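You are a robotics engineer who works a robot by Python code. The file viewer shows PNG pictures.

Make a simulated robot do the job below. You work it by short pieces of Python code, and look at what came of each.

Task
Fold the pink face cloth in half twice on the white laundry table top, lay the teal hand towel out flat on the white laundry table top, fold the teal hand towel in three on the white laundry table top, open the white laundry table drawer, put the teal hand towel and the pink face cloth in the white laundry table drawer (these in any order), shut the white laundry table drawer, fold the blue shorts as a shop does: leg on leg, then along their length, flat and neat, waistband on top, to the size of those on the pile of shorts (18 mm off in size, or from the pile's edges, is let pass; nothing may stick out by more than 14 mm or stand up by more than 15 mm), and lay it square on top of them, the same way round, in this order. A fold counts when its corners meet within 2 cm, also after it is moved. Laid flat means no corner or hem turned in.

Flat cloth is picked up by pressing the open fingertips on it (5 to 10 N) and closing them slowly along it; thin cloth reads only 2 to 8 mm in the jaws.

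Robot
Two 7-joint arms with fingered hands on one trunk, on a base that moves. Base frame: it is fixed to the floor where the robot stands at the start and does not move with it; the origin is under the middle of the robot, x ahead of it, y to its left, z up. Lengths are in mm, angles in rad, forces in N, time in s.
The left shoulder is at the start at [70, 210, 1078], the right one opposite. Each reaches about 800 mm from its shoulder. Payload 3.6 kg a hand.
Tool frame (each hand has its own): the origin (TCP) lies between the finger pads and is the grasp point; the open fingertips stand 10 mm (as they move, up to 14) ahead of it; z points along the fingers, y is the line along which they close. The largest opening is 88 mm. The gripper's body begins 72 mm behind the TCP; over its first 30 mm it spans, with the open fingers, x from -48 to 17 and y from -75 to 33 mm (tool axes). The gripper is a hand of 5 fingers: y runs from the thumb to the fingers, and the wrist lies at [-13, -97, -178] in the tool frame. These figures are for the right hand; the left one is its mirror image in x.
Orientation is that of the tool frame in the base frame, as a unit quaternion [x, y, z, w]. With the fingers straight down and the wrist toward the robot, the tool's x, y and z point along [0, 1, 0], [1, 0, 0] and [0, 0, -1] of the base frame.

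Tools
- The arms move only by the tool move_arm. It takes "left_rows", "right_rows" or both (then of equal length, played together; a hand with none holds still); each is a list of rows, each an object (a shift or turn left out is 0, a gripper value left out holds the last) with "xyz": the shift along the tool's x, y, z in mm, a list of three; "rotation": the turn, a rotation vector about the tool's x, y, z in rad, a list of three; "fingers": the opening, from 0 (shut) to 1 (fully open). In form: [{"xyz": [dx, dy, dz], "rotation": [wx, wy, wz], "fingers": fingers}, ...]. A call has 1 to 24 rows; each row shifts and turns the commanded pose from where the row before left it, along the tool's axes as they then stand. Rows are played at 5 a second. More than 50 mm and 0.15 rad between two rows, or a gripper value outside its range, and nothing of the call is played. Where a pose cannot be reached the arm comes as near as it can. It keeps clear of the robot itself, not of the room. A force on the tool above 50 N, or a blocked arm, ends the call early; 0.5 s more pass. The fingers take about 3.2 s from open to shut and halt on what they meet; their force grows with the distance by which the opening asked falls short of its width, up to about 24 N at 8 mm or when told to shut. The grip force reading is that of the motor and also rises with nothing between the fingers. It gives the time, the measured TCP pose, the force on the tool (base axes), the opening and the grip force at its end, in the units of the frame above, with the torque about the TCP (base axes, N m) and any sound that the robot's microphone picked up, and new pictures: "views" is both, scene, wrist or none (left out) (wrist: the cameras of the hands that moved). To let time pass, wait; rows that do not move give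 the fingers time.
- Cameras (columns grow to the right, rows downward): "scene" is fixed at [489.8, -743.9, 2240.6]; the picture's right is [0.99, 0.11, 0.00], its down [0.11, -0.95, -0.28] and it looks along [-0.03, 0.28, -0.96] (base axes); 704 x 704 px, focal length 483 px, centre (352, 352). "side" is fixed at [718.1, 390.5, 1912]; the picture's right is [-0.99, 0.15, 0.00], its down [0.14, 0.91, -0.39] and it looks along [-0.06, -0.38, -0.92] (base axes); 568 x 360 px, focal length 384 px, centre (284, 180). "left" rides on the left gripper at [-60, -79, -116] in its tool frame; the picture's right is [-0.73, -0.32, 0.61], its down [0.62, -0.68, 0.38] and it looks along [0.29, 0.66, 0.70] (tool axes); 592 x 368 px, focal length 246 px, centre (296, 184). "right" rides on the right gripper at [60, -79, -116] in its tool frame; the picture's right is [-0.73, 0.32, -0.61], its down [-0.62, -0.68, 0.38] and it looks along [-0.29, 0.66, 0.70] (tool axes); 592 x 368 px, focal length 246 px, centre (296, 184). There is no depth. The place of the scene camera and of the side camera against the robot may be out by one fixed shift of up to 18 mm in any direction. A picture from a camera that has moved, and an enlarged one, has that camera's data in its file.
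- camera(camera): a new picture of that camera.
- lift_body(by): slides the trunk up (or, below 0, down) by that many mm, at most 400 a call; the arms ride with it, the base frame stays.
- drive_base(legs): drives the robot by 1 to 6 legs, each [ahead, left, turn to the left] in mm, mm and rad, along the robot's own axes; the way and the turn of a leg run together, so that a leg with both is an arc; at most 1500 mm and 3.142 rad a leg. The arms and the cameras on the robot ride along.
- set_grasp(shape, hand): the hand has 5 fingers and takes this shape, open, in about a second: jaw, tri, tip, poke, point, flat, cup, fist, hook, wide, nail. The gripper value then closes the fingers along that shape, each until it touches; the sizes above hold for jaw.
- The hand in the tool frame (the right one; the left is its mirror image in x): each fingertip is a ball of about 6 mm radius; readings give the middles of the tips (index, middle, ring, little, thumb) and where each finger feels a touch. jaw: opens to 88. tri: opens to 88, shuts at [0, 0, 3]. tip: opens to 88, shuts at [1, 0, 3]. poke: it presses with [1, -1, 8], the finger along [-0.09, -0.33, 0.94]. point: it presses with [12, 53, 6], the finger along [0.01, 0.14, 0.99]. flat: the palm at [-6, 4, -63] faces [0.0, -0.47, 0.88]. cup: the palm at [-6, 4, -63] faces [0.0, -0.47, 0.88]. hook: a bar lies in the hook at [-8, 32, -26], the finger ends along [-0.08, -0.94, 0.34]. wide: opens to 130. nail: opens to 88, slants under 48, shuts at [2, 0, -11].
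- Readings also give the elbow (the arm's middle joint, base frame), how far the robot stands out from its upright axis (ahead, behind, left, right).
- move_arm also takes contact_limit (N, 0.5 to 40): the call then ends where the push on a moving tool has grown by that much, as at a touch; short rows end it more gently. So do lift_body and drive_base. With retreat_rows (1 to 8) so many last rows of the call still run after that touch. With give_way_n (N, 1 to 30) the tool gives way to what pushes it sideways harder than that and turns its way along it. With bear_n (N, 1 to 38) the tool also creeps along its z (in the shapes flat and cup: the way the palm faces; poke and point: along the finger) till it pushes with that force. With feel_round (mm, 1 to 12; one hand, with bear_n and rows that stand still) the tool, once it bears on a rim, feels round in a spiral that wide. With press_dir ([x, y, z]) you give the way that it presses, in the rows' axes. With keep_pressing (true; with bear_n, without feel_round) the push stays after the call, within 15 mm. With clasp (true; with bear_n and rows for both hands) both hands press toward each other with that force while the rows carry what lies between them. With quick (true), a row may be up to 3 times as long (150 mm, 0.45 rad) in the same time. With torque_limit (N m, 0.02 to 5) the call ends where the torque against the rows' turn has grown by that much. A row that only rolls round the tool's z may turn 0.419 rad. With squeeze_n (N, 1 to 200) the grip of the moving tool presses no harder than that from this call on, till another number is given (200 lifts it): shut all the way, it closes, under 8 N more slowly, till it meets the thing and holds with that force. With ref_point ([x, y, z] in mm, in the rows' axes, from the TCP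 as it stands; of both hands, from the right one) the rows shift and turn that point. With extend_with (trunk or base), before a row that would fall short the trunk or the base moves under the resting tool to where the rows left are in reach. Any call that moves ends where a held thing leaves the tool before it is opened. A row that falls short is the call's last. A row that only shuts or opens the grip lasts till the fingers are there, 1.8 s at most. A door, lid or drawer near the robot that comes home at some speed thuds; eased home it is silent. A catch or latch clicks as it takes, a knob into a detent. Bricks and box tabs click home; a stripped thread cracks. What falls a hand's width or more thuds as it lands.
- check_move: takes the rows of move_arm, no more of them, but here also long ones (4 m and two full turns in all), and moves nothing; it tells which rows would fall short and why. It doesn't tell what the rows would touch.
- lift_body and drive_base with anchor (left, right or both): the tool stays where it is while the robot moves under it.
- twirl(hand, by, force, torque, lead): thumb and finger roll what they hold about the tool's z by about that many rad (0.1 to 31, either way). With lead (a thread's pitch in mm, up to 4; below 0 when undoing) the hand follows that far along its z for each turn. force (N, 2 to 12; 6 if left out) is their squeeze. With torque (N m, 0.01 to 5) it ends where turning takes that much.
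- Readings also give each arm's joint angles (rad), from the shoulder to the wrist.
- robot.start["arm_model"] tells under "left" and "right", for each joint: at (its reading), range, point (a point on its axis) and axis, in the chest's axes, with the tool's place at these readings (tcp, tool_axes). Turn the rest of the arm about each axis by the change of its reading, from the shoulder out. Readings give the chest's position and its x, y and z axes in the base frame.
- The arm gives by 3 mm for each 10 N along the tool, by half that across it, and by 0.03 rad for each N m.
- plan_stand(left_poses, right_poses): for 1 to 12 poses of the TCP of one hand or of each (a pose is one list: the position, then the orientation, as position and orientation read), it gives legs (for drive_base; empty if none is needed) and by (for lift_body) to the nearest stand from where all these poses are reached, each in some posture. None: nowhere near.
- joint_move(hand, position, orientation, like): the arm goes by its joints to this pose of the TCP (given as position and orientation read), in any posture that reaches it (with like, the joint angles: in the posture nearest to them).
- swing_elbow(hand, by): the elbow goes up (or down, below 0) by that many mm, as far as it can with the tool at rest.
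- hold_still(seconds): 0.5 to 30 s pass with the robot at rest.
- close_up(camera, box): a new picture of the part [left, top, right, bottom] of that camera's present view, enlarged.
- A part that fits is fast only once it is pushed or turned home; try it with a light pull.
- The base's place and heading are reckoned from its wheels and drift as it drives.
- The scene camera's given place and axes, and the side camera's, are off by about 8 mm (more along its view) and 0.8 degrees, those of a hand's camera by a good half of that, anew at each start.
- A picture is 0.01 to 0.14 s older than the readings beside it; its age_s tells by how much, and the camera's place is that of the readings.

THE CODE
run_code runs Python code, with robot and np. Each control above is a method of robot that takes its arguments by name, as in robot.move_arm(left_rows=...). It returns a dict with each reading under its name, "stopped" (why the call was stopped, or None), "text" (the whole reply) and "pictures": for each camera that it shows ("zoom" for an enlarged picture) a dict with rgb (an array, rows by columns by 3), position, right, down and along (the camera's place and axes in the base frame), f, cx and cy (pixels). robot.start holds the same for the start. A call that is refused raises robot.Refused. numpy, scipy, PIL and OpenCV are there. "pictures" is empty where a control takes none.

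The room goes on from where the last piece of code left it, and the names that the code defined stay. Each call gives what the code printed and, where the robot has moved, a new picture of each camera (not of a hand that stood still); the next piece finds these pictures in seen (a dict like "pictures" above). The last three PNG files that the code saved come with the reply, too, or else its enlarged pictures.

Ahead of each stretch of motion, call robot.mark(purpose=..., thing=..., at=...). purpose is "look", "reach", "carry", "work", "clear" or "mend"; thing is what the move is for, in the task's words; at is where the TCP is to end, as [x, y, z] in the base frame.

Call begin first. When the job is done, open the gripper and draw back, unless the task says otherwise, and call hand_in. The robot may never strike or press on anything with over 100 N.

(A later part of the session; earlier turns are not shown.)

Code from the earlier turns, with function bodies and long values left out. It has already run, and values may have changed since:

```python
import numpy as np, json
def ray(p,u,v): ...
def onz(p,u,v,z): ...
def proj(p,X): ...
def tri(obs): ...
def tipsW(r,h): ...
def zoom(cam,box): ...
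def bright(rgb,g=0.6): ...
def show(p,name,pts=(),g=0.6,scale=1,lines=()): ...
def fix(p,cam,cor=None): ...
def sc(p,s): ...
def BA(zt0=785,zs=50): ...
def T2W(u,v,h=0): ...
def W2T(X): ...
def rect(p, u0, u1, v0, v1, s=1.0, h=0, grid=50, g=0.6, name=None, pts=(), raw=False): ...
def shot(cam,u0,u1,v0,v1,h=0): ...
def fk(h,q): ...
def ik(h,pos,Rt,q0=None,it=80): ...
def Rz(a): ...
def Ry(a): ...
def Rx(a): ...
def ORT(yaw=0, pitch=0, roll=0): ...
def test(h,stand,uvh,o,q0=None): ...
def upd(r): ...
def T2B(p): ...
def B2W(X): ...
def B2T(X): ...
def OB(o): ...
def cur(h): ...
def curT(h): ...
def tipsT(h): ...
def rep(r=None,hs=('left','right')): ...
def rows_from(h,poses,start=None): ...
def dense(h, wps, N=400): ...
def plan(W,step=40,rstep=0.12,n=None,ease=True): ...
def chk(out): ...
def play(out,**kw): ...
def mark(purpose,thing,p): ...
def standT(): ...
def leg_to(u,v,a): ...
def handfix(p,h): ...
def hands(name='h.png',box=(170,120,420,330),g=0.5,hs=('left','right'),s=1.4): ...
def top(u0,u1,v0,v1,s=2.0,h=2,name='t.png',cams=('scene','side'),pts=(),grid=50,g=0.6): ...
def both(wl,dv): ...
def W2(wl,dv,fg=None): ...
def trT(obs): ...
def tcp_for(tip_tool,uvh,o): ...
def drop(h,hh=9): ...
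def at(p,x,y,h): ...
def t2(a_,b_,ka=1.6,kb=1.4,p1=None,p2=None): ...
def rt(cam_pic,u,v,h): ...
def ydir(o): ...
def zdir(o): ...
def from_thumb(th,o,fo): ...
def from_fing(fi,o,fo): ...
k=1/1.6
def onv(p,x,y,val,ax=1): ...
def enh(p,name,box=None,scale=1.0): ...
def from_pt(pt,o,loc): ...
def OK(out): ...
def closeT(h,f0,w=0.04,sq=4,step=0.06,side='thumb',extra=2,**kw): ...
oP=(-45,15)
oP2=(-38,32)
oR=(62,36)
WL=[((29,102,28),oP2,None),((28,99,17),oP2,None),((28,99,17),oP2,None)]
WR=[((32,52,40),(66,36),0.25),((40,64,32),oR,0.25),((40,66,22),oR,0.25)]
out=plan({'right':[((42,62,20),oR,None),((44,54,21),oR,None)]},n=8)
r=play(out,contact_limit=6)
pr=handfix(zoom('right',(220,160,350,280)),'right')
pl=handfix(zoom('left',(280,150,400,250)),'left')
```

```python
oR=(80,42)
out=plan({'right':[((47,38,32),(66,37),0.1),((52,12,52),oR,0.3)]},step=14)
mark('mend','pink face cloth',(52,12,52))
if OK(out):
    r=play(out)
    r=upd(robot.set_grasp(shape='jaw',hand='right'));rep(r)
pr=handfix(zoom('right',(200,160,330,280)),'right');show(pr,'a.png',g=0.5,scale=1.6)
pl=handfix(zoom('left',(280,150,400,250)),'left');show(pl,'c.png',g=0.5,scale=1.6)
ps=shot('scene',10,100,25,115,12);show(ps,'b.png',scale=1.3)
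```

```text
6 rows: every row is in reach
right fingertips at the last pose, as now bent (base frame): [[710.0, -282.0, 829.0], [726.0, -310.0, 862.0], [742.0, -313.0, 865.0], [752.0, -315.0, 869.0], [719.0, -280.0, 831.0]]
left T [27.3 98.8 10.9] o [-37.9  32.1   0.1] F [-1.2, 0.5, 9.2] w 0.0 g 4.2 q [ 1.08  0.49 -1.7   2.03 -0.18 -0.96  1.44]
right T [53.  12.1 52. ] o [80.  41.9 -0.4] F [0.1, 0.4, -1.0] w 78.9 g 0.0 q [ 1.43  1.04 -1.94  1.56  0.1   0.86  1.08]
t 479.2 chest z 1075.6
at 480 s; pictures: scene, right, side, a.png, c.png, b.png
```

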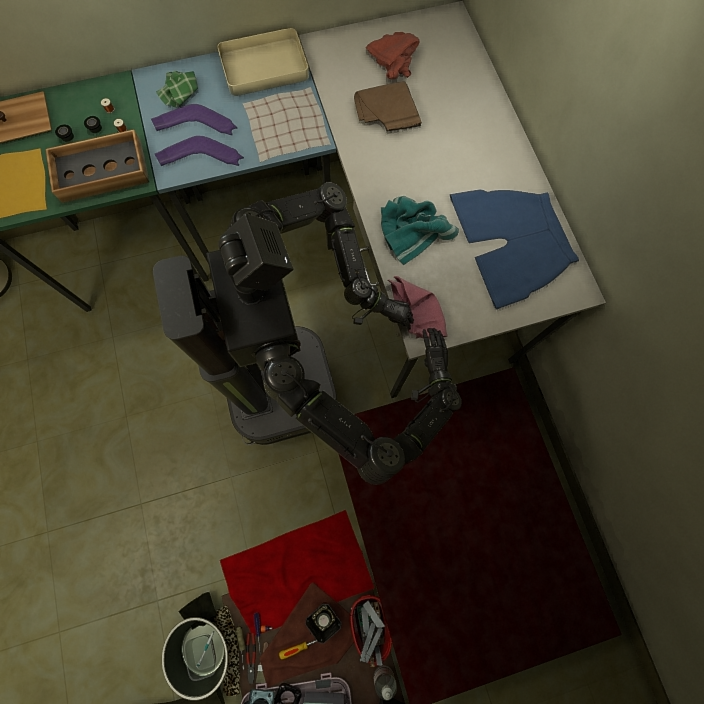

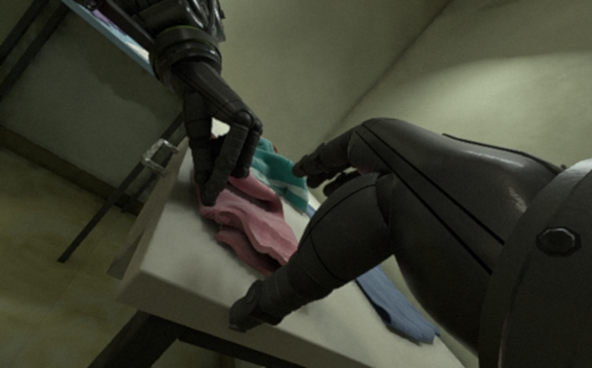

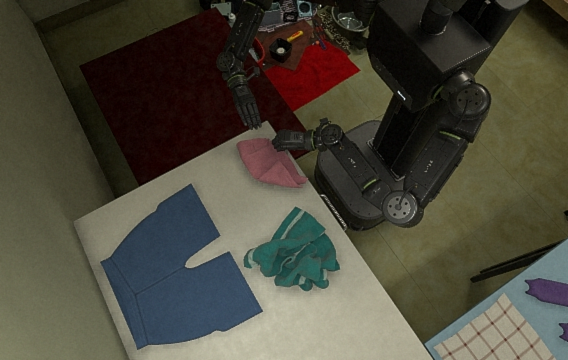

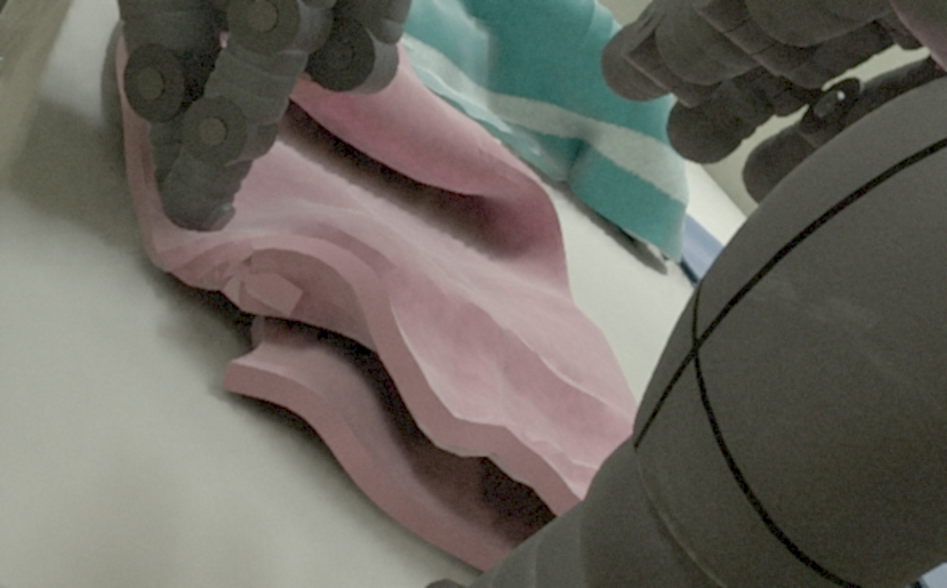

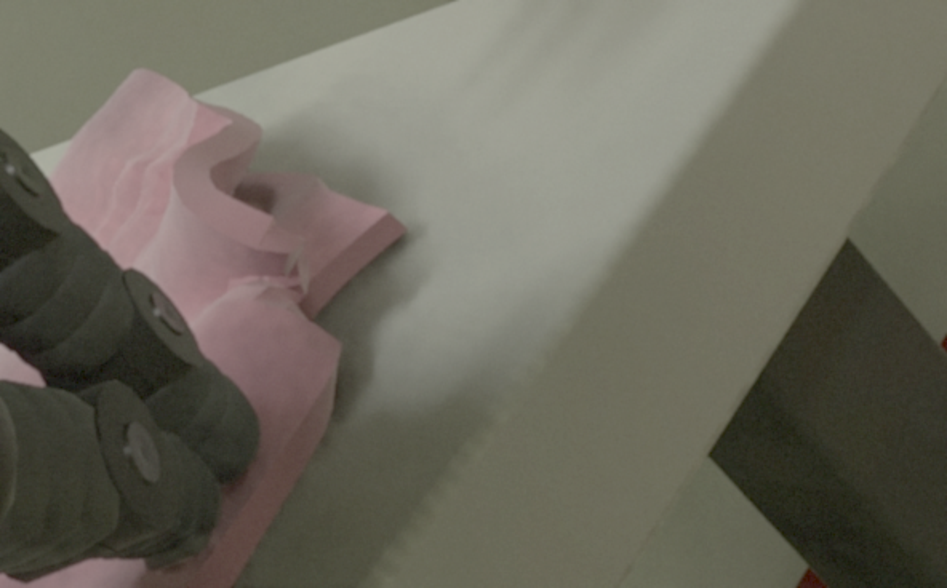

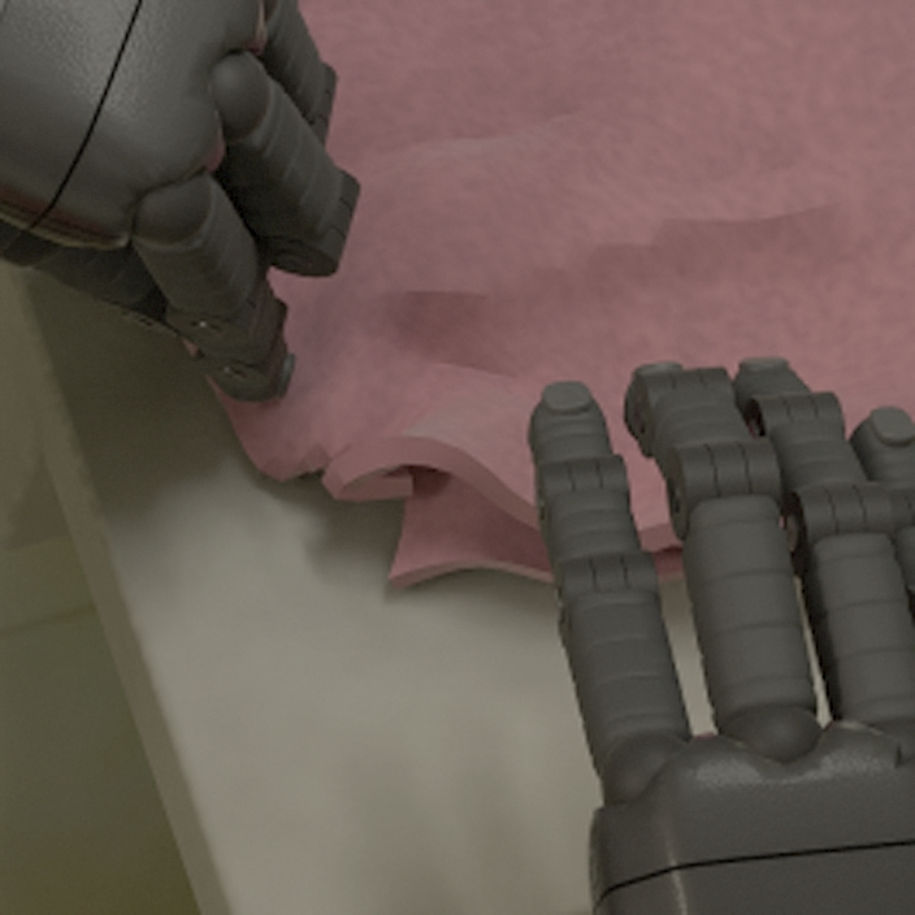

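```python
print('arch',trT([(ps,415/1.3,448/1.3),(pr,335*k,255*k)]),trT([(ps,415/1.3,448/1.3),(pl,205*k,195*k)]))
print('hp',trT([(ps,335/1.3,478/1.3),(pr,238*k,272*k),(pl,290*k,245*k)]))
print('tip',trT([(ps,410/1.3,485/1.3),(pr,297*k,300*k)]))
print('BR',trT([(ps,390/1.3,585/1.3),(pr,225*k,380*k),(pl,397*k,220*k)]))
print('BR arch',trT([(ps,470/1.3,568/1.3),(pr,320*k,412*k)]))
print('edge',trT([(ps,530/1.3,515/1.3),(pr,420*k,395*k)]))
```

```text
arch (array([46.9, 71.2, 23. ]), [0.4, 0.4]) (array([46.2, 70.8, 23. ]), [0.5, 0.5])
hp (array([36.3, 71.4, 13.5]), [1.5, 1.6, 1.3])
tip (array([46.2, 68.2, 14.3]), [0.2, 0.2])
BR (array([41.4, 56.8,  3.5]), [0.8, 1.0, 1.2])
BR arch (array([54.2, 54.5,  6.6]), [1.9, 1.9])
edge (array([64.5, 56.6, 16.7]), [3.5, 3.5])
at 480 s; pictures: none, as the robot has not moved
```

```python
oR=(78,28);th=np.array([51,64,13.5])
WR=[(from_thumb((52,20,38),(79,38),0.2),(79,38),0.2),(from_thumb((52,45,34),(78,32),0.2),(78,32),0.2),(from_thumb((51,61,24),oR,0.2),oR,0.2),(from_thumb(th,oR,0.2),oR,0.2)]
out=plan({'right':WR},n=18)
mark('mend','pink face cloth',WR[-1][0])
if OK(out):
    r=play(out);rep(r);print(tipsT('right'))
    pl=handfix(zoom('left',(260,130,400,250)),'left');show(pl,'b.png',g=0.5,scale=1.6)
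    r=closeT('right',0.2,sq=8,step=0.05,extra=3);rep(r);print(tipsT('right'))
pr=handfix(zoom('right',(220,160,350,280)),'right');show(pr,'a.png',g=0.5,scale=1.6)
pl=handfix(zoom('left',(280,150,400,250)),'left');show(pl,'c.png',g=0.5,scale=1.6)
```

```text
18 rows: every row is in reach
right fingertips at the last pose, as now bent (base frame): [[675.0, -180.0, 823.0], [689.0, -175.0, 824.0], [703.0, -174.0, 827.0], [717.0, -180.0, 840.0], [697.0, -265.0, 779.0]]
left T [27.2 98.7 10.8] o [-37.9  32.1   0.1] F [-0.9, 0.1, 8.5] w 0.0 g 3.7 q [ 1.08  0.49 -1.7   2.02 -0.18 -0.96  1.44]
right T [53.1 75.8 23.4] o [78.2 28.1 -0.1] F [0.3, -0.5, 0.2] w 18.3 g 0.0 q [ 1.56  0.89 -2.08  1.69 -0.06  0.5   1.3 ]
t 484.3 chest z 1075.6
[[51.596 90.656 27.578]
 [64.581 89.234 27.953]
 [78.263 83.863 30.198]
 [90.312 78.103 40.786]
 [51.065 64.272 15.209]]
left T [27.3 98.8 10.8] o [-37.9  32.1   0.1] F [-1.1, 0.1, 8.5] w 0.0 g 3.7 q [ 1.08  0.49 -1.7   2.02 -0.18 -0.96  1.44]
right T [51.8 70.  20. ] o [78.3 28.1 -0.2] F [0.7, 0.1, 0.6] w 0.0 g 8.2 q [ 1.55  0.9  -2.08  1.69 -0.06  0.51  1.28]
t 487.0 chest z 1075.6
[[46.618 74.438 18.017]
 [61.797 71.767 16.503]
 [75.54  64.718 18.89 ]
 [85.976 57.573 28.228]
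 [53.012 69.318 16.056]]
at 487 s; pictures: scene, right, side, b.png, a.png, c.png
```

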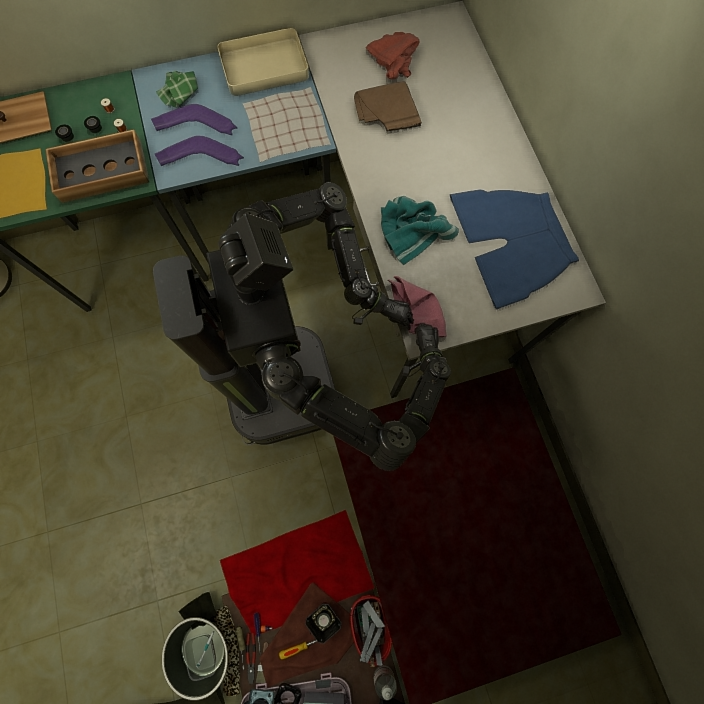

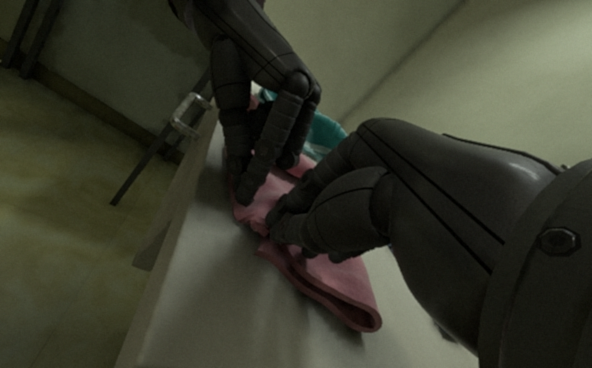

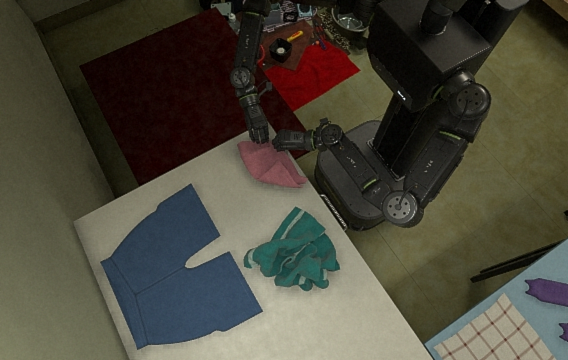

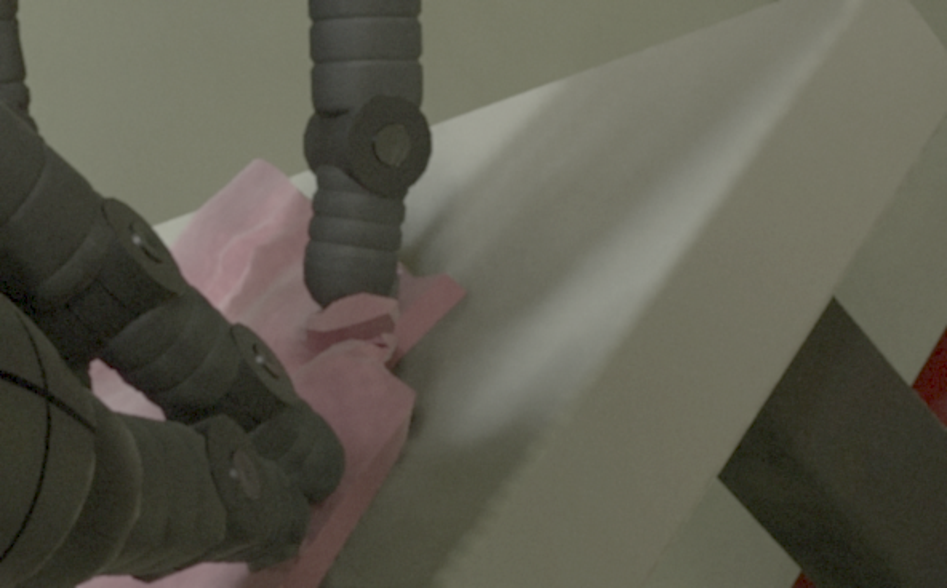

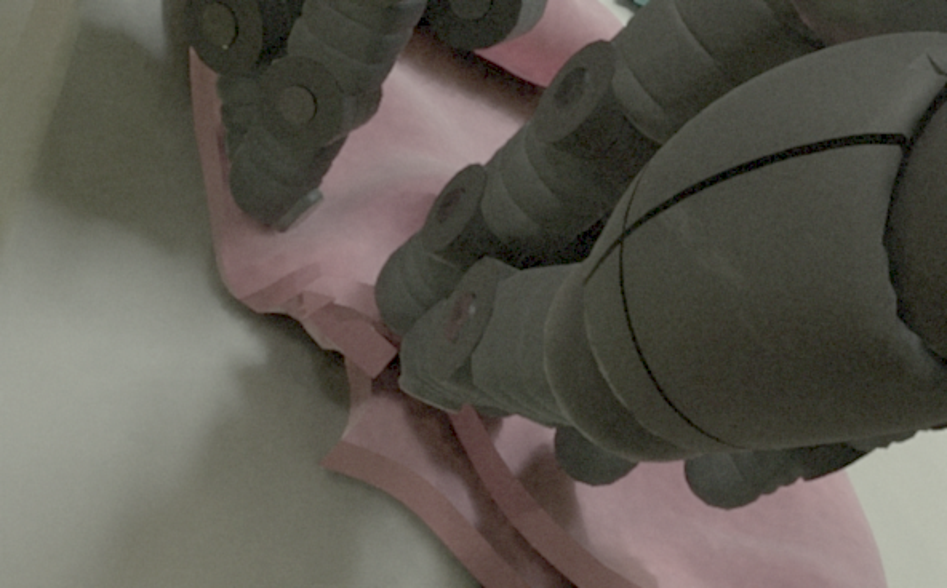

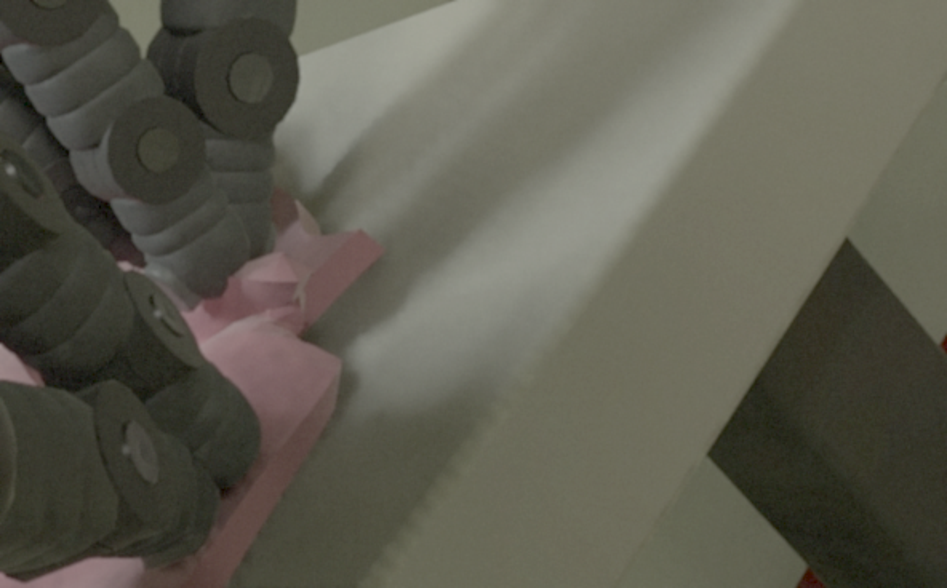

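```python
def pd_(p): return [0,-float(np.sin(np.radians(p))),float(np.cos(np.radians(p)))]
mark('mend','pink face cloth',(60,54,15))
r=upd(robot.move_arm(left_rows=[{}]*4,bear_n=14,press_dir=pd_(32)))
r=upd(robot.move_arm(right_rows=[{}]*5,bear_n=9,press_dir=pd_(28)));rep(r)
Rm=ORT(*curT('right')[1]);d=Rm.T@np.array([7,-13,0.])/7
r=upd(robot.move_arm(right_rows=[{'xyz':d.tolist()}]*7,bear_n=9,press_dir=pd_(28)));rep(r)
print(tipsT('right'))
pr=handfix(zoom('right',(190,160,320,280)),'right');show(pr,'a.png',g=0.5,scale=1.6)
pl=handfix(zoom('left',(280,150,400,250)),'left');show(pl,'c.png',g=0.5,scale=1.6)
```

```text
left T [27.  99.2  9.7] o [-38.   32.2   0.2] F [-1.3, 0.1, 12.8] w 0.0 g 4.0 q [ 1.08  0.49 -1.7   2.02 -0.19 -0.95  1.45]
right T [51.9 69.7 15.3] o [78.2 28.2 -0.3] F [2.3, -0.4, 8.3] w 0.0 g 8.2 q [ 1.53  0.9  -2.06  1.67 -0.06  0.52  1.27]
t 489.2 chest z 1075.7
left T [27.  99.3  9.6] o [-38.   32.2   0.2] F [-0.5, -0.6, 11.8] w 0.0 g 4.2 q [ 1.08  0.49 -1.7   2.02 -0.19 -0.95  1.45]
right T [58.1 58.6 14.9] o [78.3 28.3 -0.1] F [-2.3, 2.1, 8.0] w 0.0 g 8.4 q [ 1.52  0.9  -2.06  1.63 -0.06  0.56  1.26]
t 491.0 chest z 1075.6
[[53.109 64.496 12.887]
 [68.275 60.805 12.392]
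 [81.852 53.412 13.748]
 [92.303 46.247 23.053]
 [59.2   59.9   12.617]]
at 491 s; pictures: scene, right, side, a.png, c.png
```

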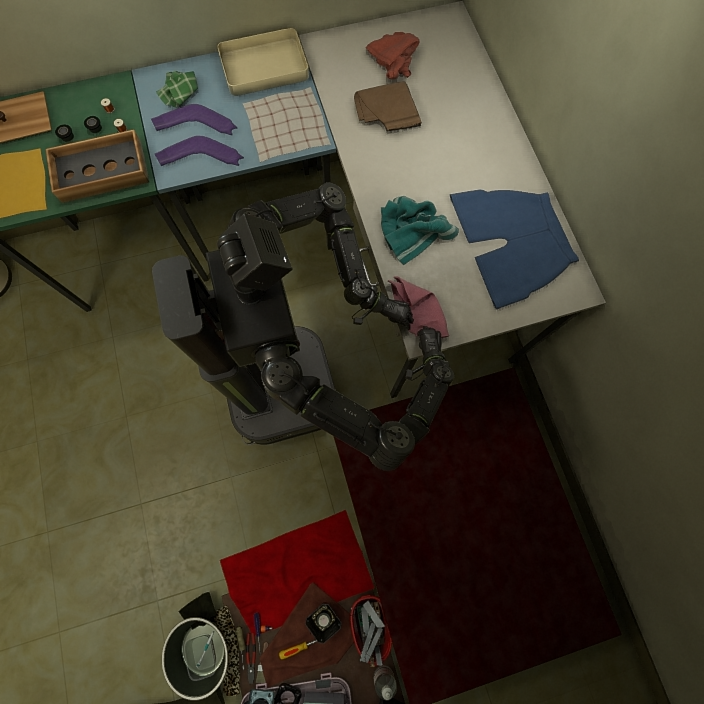

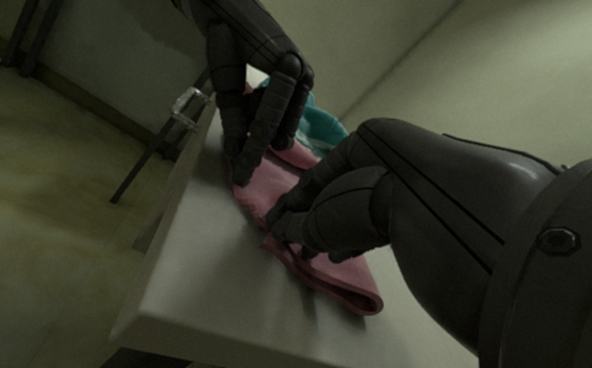

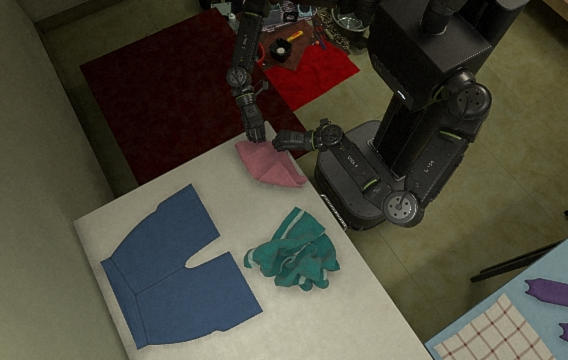

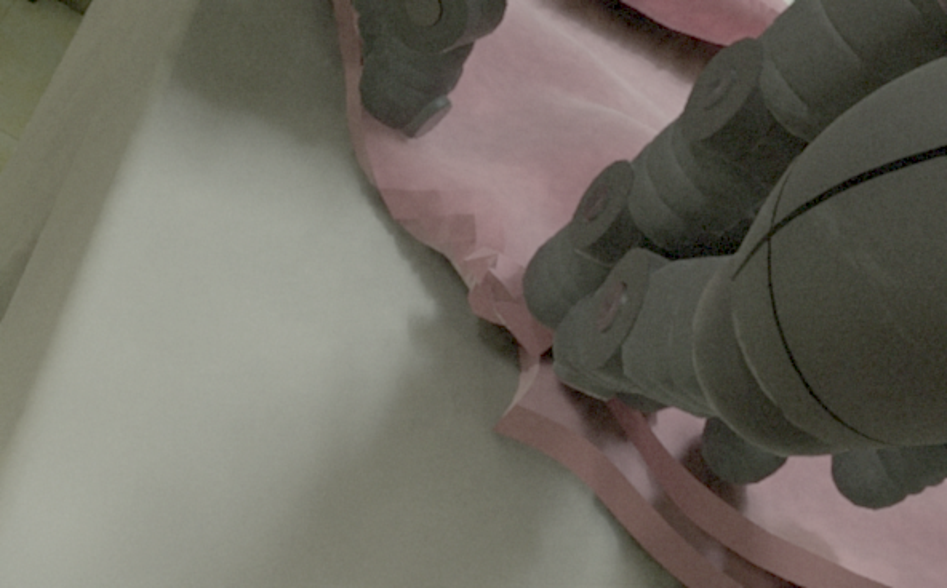

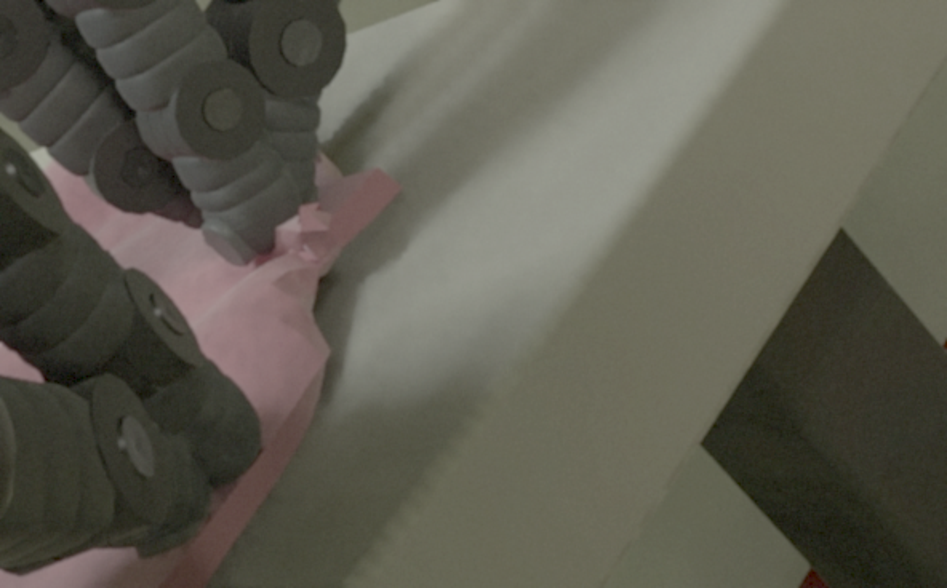

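```python
Rm=ORT(*curT('right')[1]);d=Rm.T@np.array([3,-12,0.])/6
mark('mend','pink face cloth',(61,46,15))
r=upd(robot.move_arm(right_rows=[{'xyz':d.tolist()}]*6,bear_n=11,press_dir=pd_(28)));rep(r)
print(tipsT('right'))
pr=handfix(zoom('right',(190,150,320,270)),'right');show(pr,'a.png',g=0.5,scale=1.6)
pl=handfix(zoom('left',(280,150,400,250)),'left');show(pl,'c.png',g=0.5,scale=1.6)
```

```text
left T [27.3 99.3  9.5] o [-37.9  32.3   0.2] F [0.8, -1.0, 11.3] w 0.0 g 4.4 q [ 1.08  0.49 -1.7   2.02 -0.19 -0.95  1.45]
right T [61.5 46.9 13.7] o [78.4 28.4 -0.2] F [-3.6, 3.7, 9.5] w 0.0 g 7.6 q [ 1.52  0.92 -2.06  1.6  -0.06  0.61  1.25]
t 492.7 chest z 1075.6
[[56.637 53.27  11.964]
 [72.57  47.825 10.658]
 [85.288 41.708 12.611]
 [95.722 34.546 21.938]
 [62.634 48.211 12.81 ]]
at 493 s; pictures: scene, right, side, a.png, c.png
```

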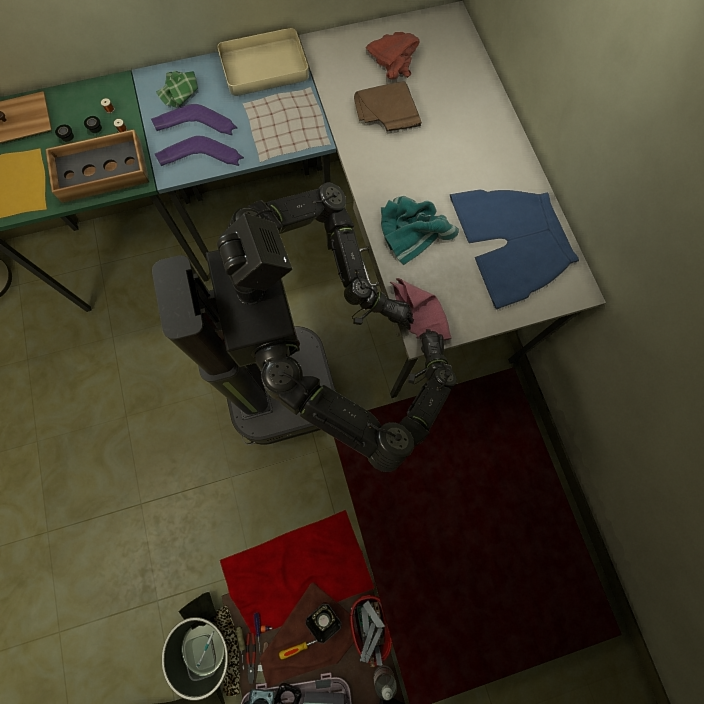

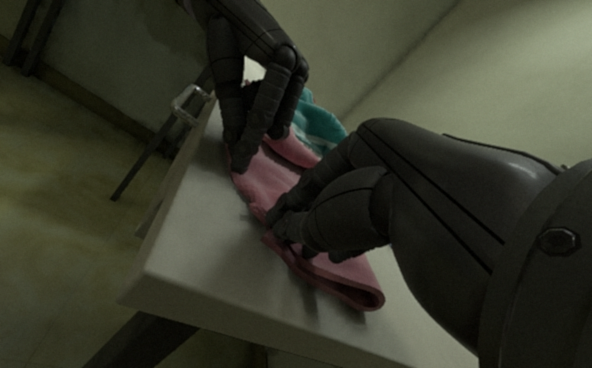

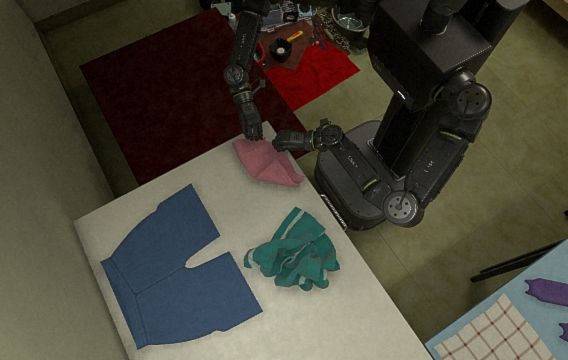

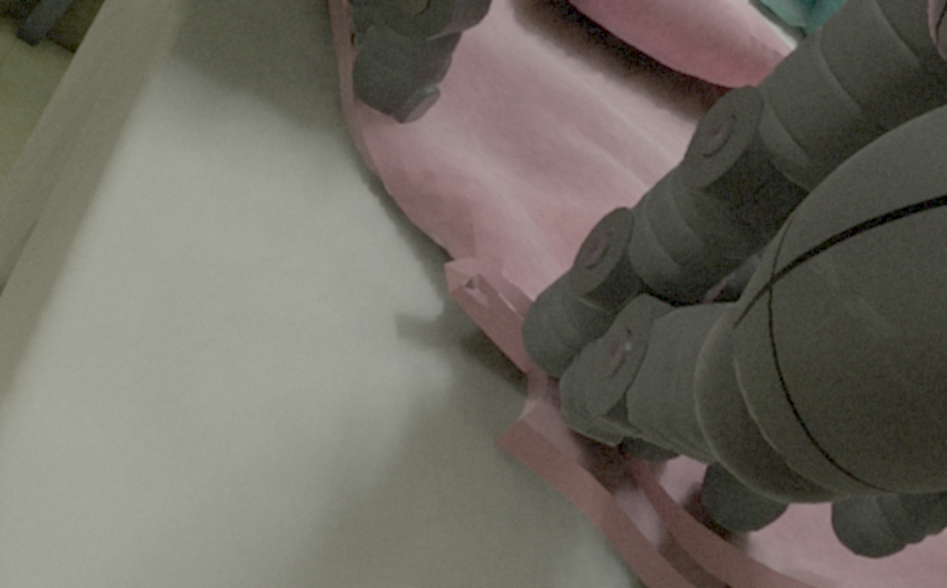

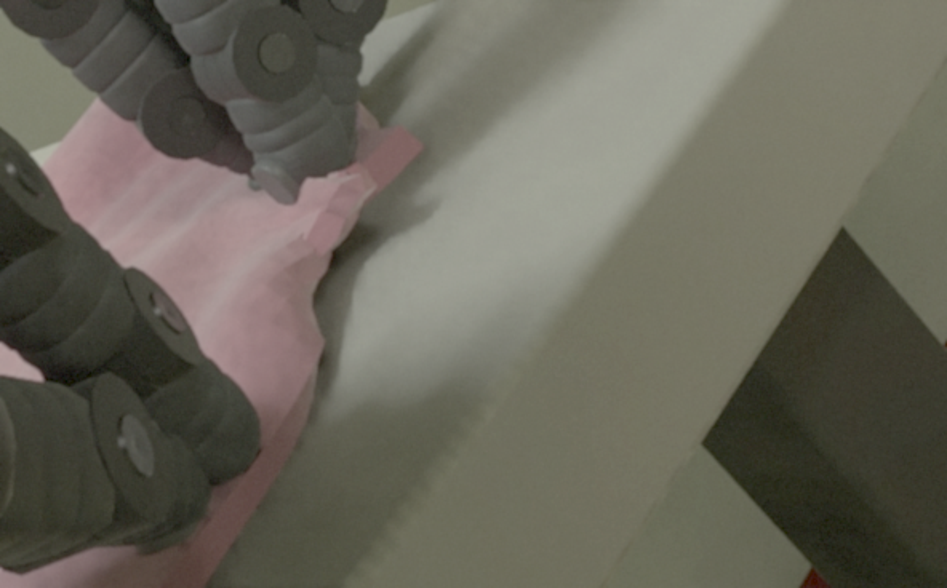

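```python
p_,o_=curT('right');q_,_=curT('left')
out=plan({'right':[(p_+[0,0,18],oR,0.2),(p_+[0,-20,40],(78,32),0.25),(p_+[0,-45,45],(78,36),0.25)],
          'left':[(q_+[0,0,1],oP2,None),(q_+[0,0,18],oP2,None),(q_+[-12,25,45],oP2,None)]},step=16)
mark('clear','pink face cloth',p_+[0,-45,45])
if OK(out):
    r=play(out);rep(r)
top(-40,200,-20,300,s=2.3,h=8,name='t.png')
pr=handfix(zoom('right',(190,160,350,290)),'right');show(pr,'a.png',g=0.5,scale=1.6)
pl=handfix(zoom('left',(280,150,420,260)),'left');show(pl,'c.png',g=0.5,scale=1.6)
```

```text
8 rows: every row is in reach
left fingertips at the last pose, as now bent (base frame): [[641.0, -196.0, 828.0], [613.0, -177.0, 867.0], [611.0, -162.0, 871.0], [610.0, -152.0, 874.0], [640.0, -188.0, 830.0]]
right fingertips at the last pose, as now bent (base frame): [[719.0, -284.0, 834.0], [735.0, -282.0, 832.0], [750.0, -284.0, 833.0], [762.0, -287.0, 842.0], [727.0, -286.0, 833.0]]
left T [ 16.8 123.7  49.1] o [-38.4  31.7  -0.1] F [0.0, 0.8, 0.6] w 0.0 g 3.1 q [ 1.16  0.59 -1.68  2.18 -0.08 -0.99  1.41]
right T [62.4 -0.2 54.1] o [77.4 35.4  0.5] F [-0.3, 0.6, -1.4] w 21.3 g 0.0 q [ 1.52  1.05 -2.    1.58 -0.    0.79  1.22]
t 496.5 chest z 1075.2
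at 497 s; pictures: scene, right, left, side, t.png, a.png, c.png
```

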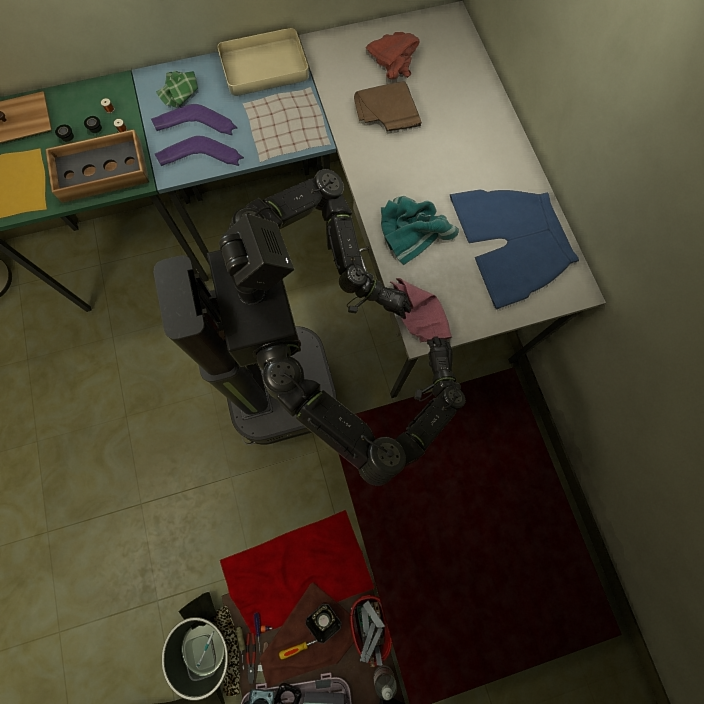

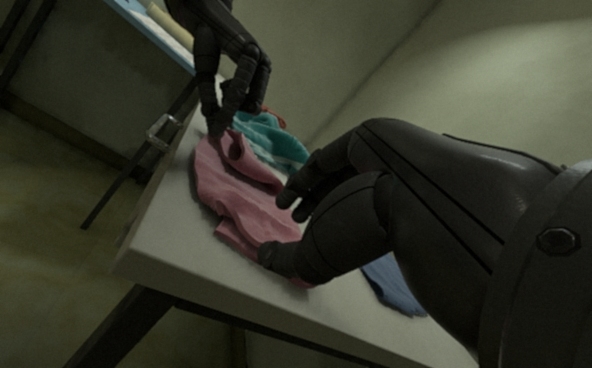

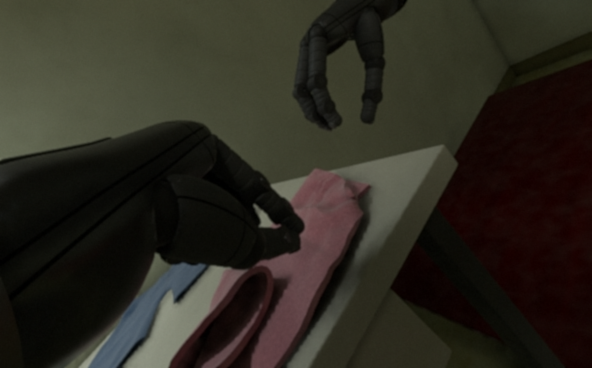

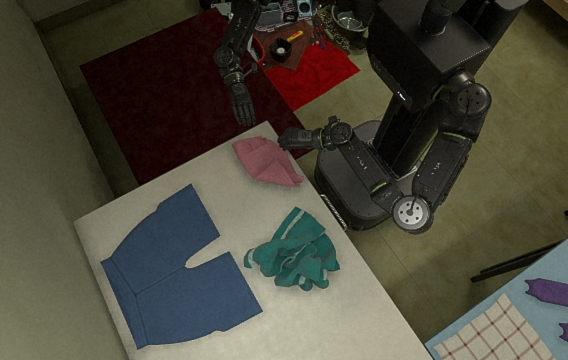

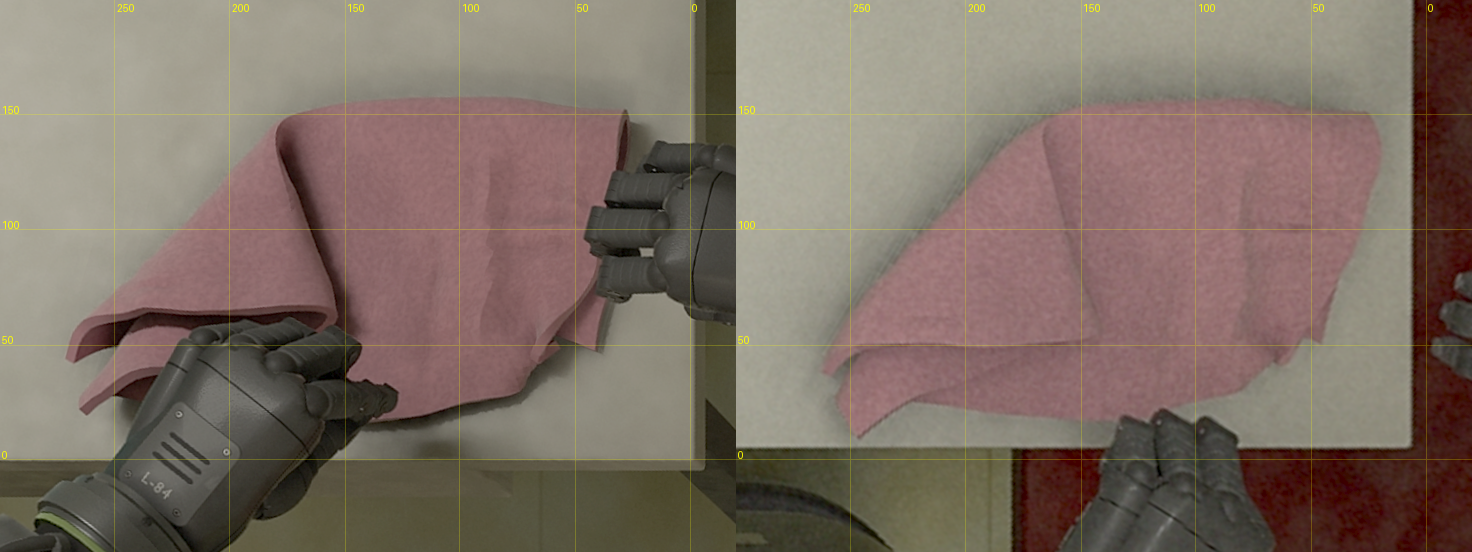

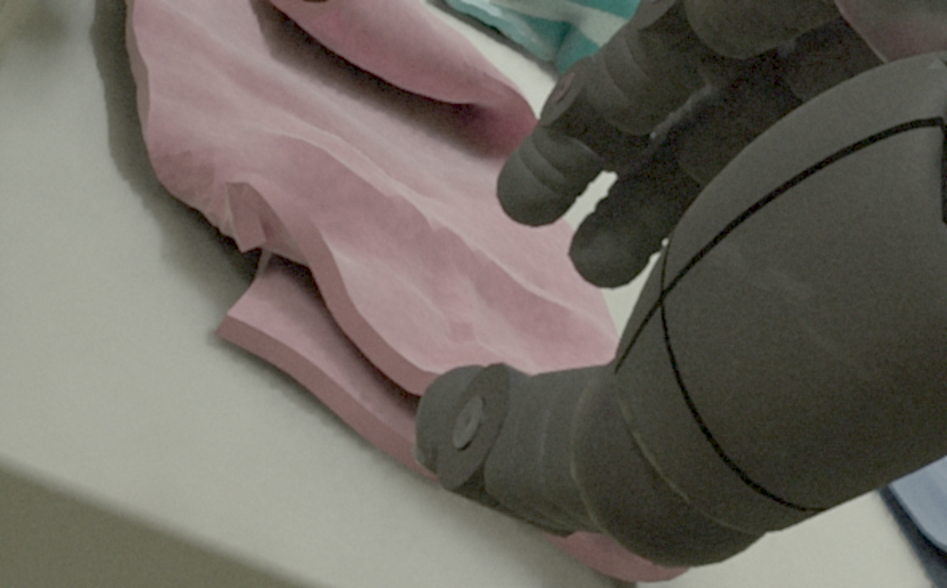

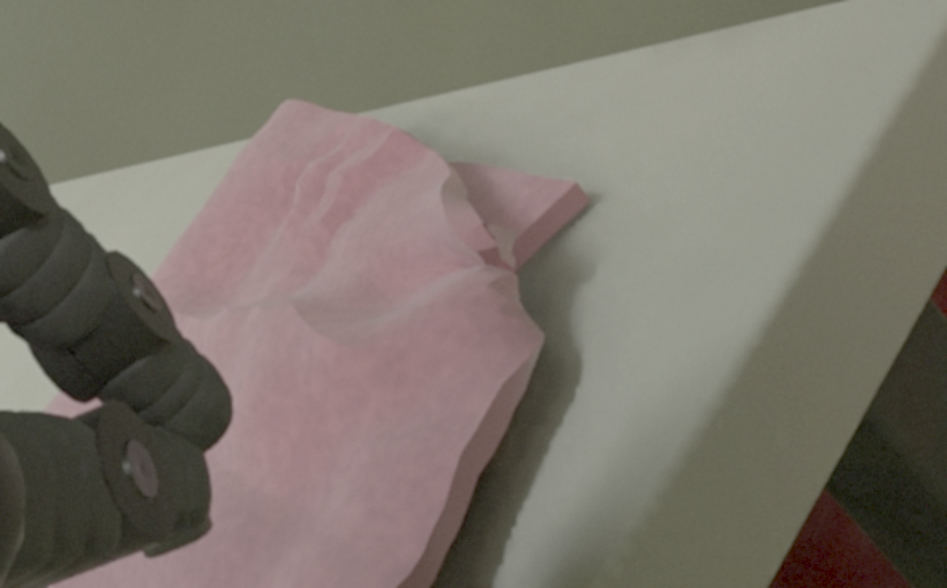

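```python
ps=shot('scene',20,110,20,110,12);show(ps,'b.png',scale=1.3)
print('hp',trT([(pr,238*k,184*k),(pl,490*k,255*k)]))
print('ridge',trT([(pr,305*k,235*k),(pl,450*k,180*k)]))
print('BR',trT([(pr,220*k,325*k),(pl,582*k,190*k)]))
print('tip',[at(pr,245*k,250*k,h) for h in (4,8)])
print('front',[at(pl,543*k,338*k,h) for h in (6,10)])
```

```text
hp (array([43.7, 65.6, 14.4]), [0.2, 0.2])
ridge (array([55.7, 54.7, 19.3]), [1.7, 1.7])
BR (array([49.7, 41.9,  3.5]), [1.1, 1.1])
tip [array([52.5, 64.6,  4. ]), array([49.7, 57.5,  8. ])]
front [array([33.8, 73.7,  6. ]), array([27.6, 76.9, 10. ])]
at 497 s; pictures: b.png
```

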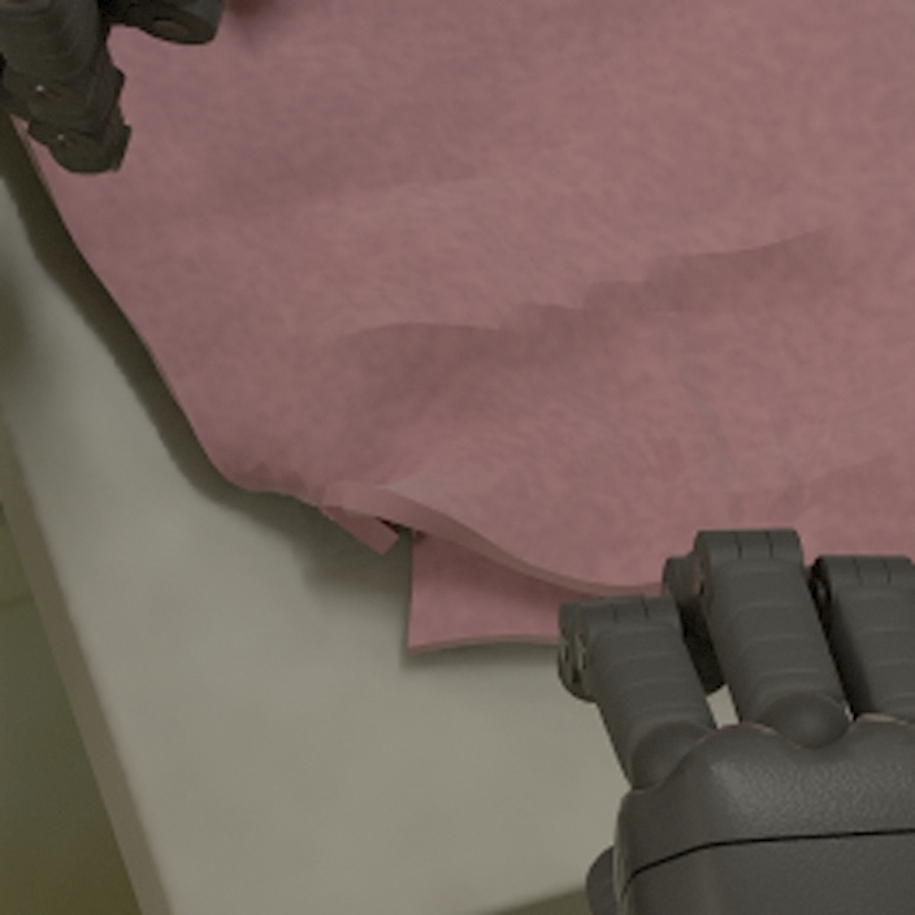

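```python
oR=(78,42)
WL=[((24,108,40),oP2,None),((32,97,28),oP2,None),((32,96,17),oP2,None)]
WR=[((56,35,48),(78,40),0),((50,58,36),oR,0),((49.5,58,22),oR,0)]
out=plan({'left':WL,'right':WR},n=10)
mark('mend','pink face cloth',(55,35,15))
if OK(out):
    r=play(out)
    r=upd(robot.move_arm(left_rows=[{}]*6,bear_n=20,press_dir=pd_(32)))
    r=upd(robot.move_arm(right_rows=[{}]*6,bear_n=14,press_dir=pd_(42)));rep(r);print(tipsT('right')[[0,1,4]],tipsT('left')[[0,4]])
    pr=handfix(zoom('right',(210,160,320,270)),'right');show(pr,'b.png',g=0.5,scale=1.6)
    Rm=ORT(*curT('right')[1]);d=Rm.T@np.array([5,-20,0.])/10
    r=upd(robot.move_arm(right_rows=[{'xyz':d.tolist()}]*10,bear_n=14,press_dir=pd_(42)));rep(r)
print(tipsT('right')[[0,1,4]])
pr=handfix(zoom('right',(200,150,320,270)),'right');show(pr,'a.png',g=0.5,scale=1.6)
pl=handfix(zoom('left',(280,150,400,250)),'left');show(pl,'c.png',g=0.5,scale=1.6)
```

```text
10 rows: every row is in reach
left fingertips at the last pose, as now bent (base frame): [[664.0, -215.0, 796.0], [639.0, -198.0, 829.0], [637.0, -182.0, 834.0], [636.0, -172.0, 838.0], [659.0, -207.0, 793.0]]
right fingertips at the last pose, as now bent (base frame): [[684.0, -226.0, 812.0], [697.0, -223.0, 811.0], [712.0, -223.0, 814.0], [725.0, -225.0, 823.0], [694.0, -251.0, 788.0]]
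left T [30.  96.6  9. ] o [-38.3  32.6   0.3] F [-1.8, 1.4, 18.8] w 0.0 g 3.5 q [ 1.06  0.48 -1.67  2.   -0.19 -0.93  1.43]
right T [48.2 57.9 12.3] o [78.5 42.4 -0.4] F [-0.5, -1.5, 12.4] w 0.0 g 8.5 q [ 1.27  0.95 -1.85  1.57  0.14  0.72  0.98]
t 502.0 chest z 1075.4
[[45.415 66.273 12.848]
 [58.304 58.452  9.97 ]
 [49.068 59.799 12.918]] [[31.383 93.464  7.826]
 [35.813 98.624  9.237]]
left T [30.1 96.8  8.8] o [-38.1  32.6   0.2] F [-0.5, -0.2, 17.2] w 0.0 g 3.7 q [ 1.06  0.48 -1.67  2.   -0.19 -0.93  1.43]
right T [52.2 41.2 10.1] o [79.  42.6 -0.8] F [-4.3, 4.5, 13.0] w 0.0 g 8.2 q [ 1.26  0.96 -1.85  1.51  0.13  0.79  0.98]
t 504.4 chest z 1075.3
[[49.399 49.494 10.659]
 [63.472 48.37   9.381]
 [54.541 44.207 11.247]]
at 504 s; pictures: scene, right, left, side, b.png, a.png, c.png
```

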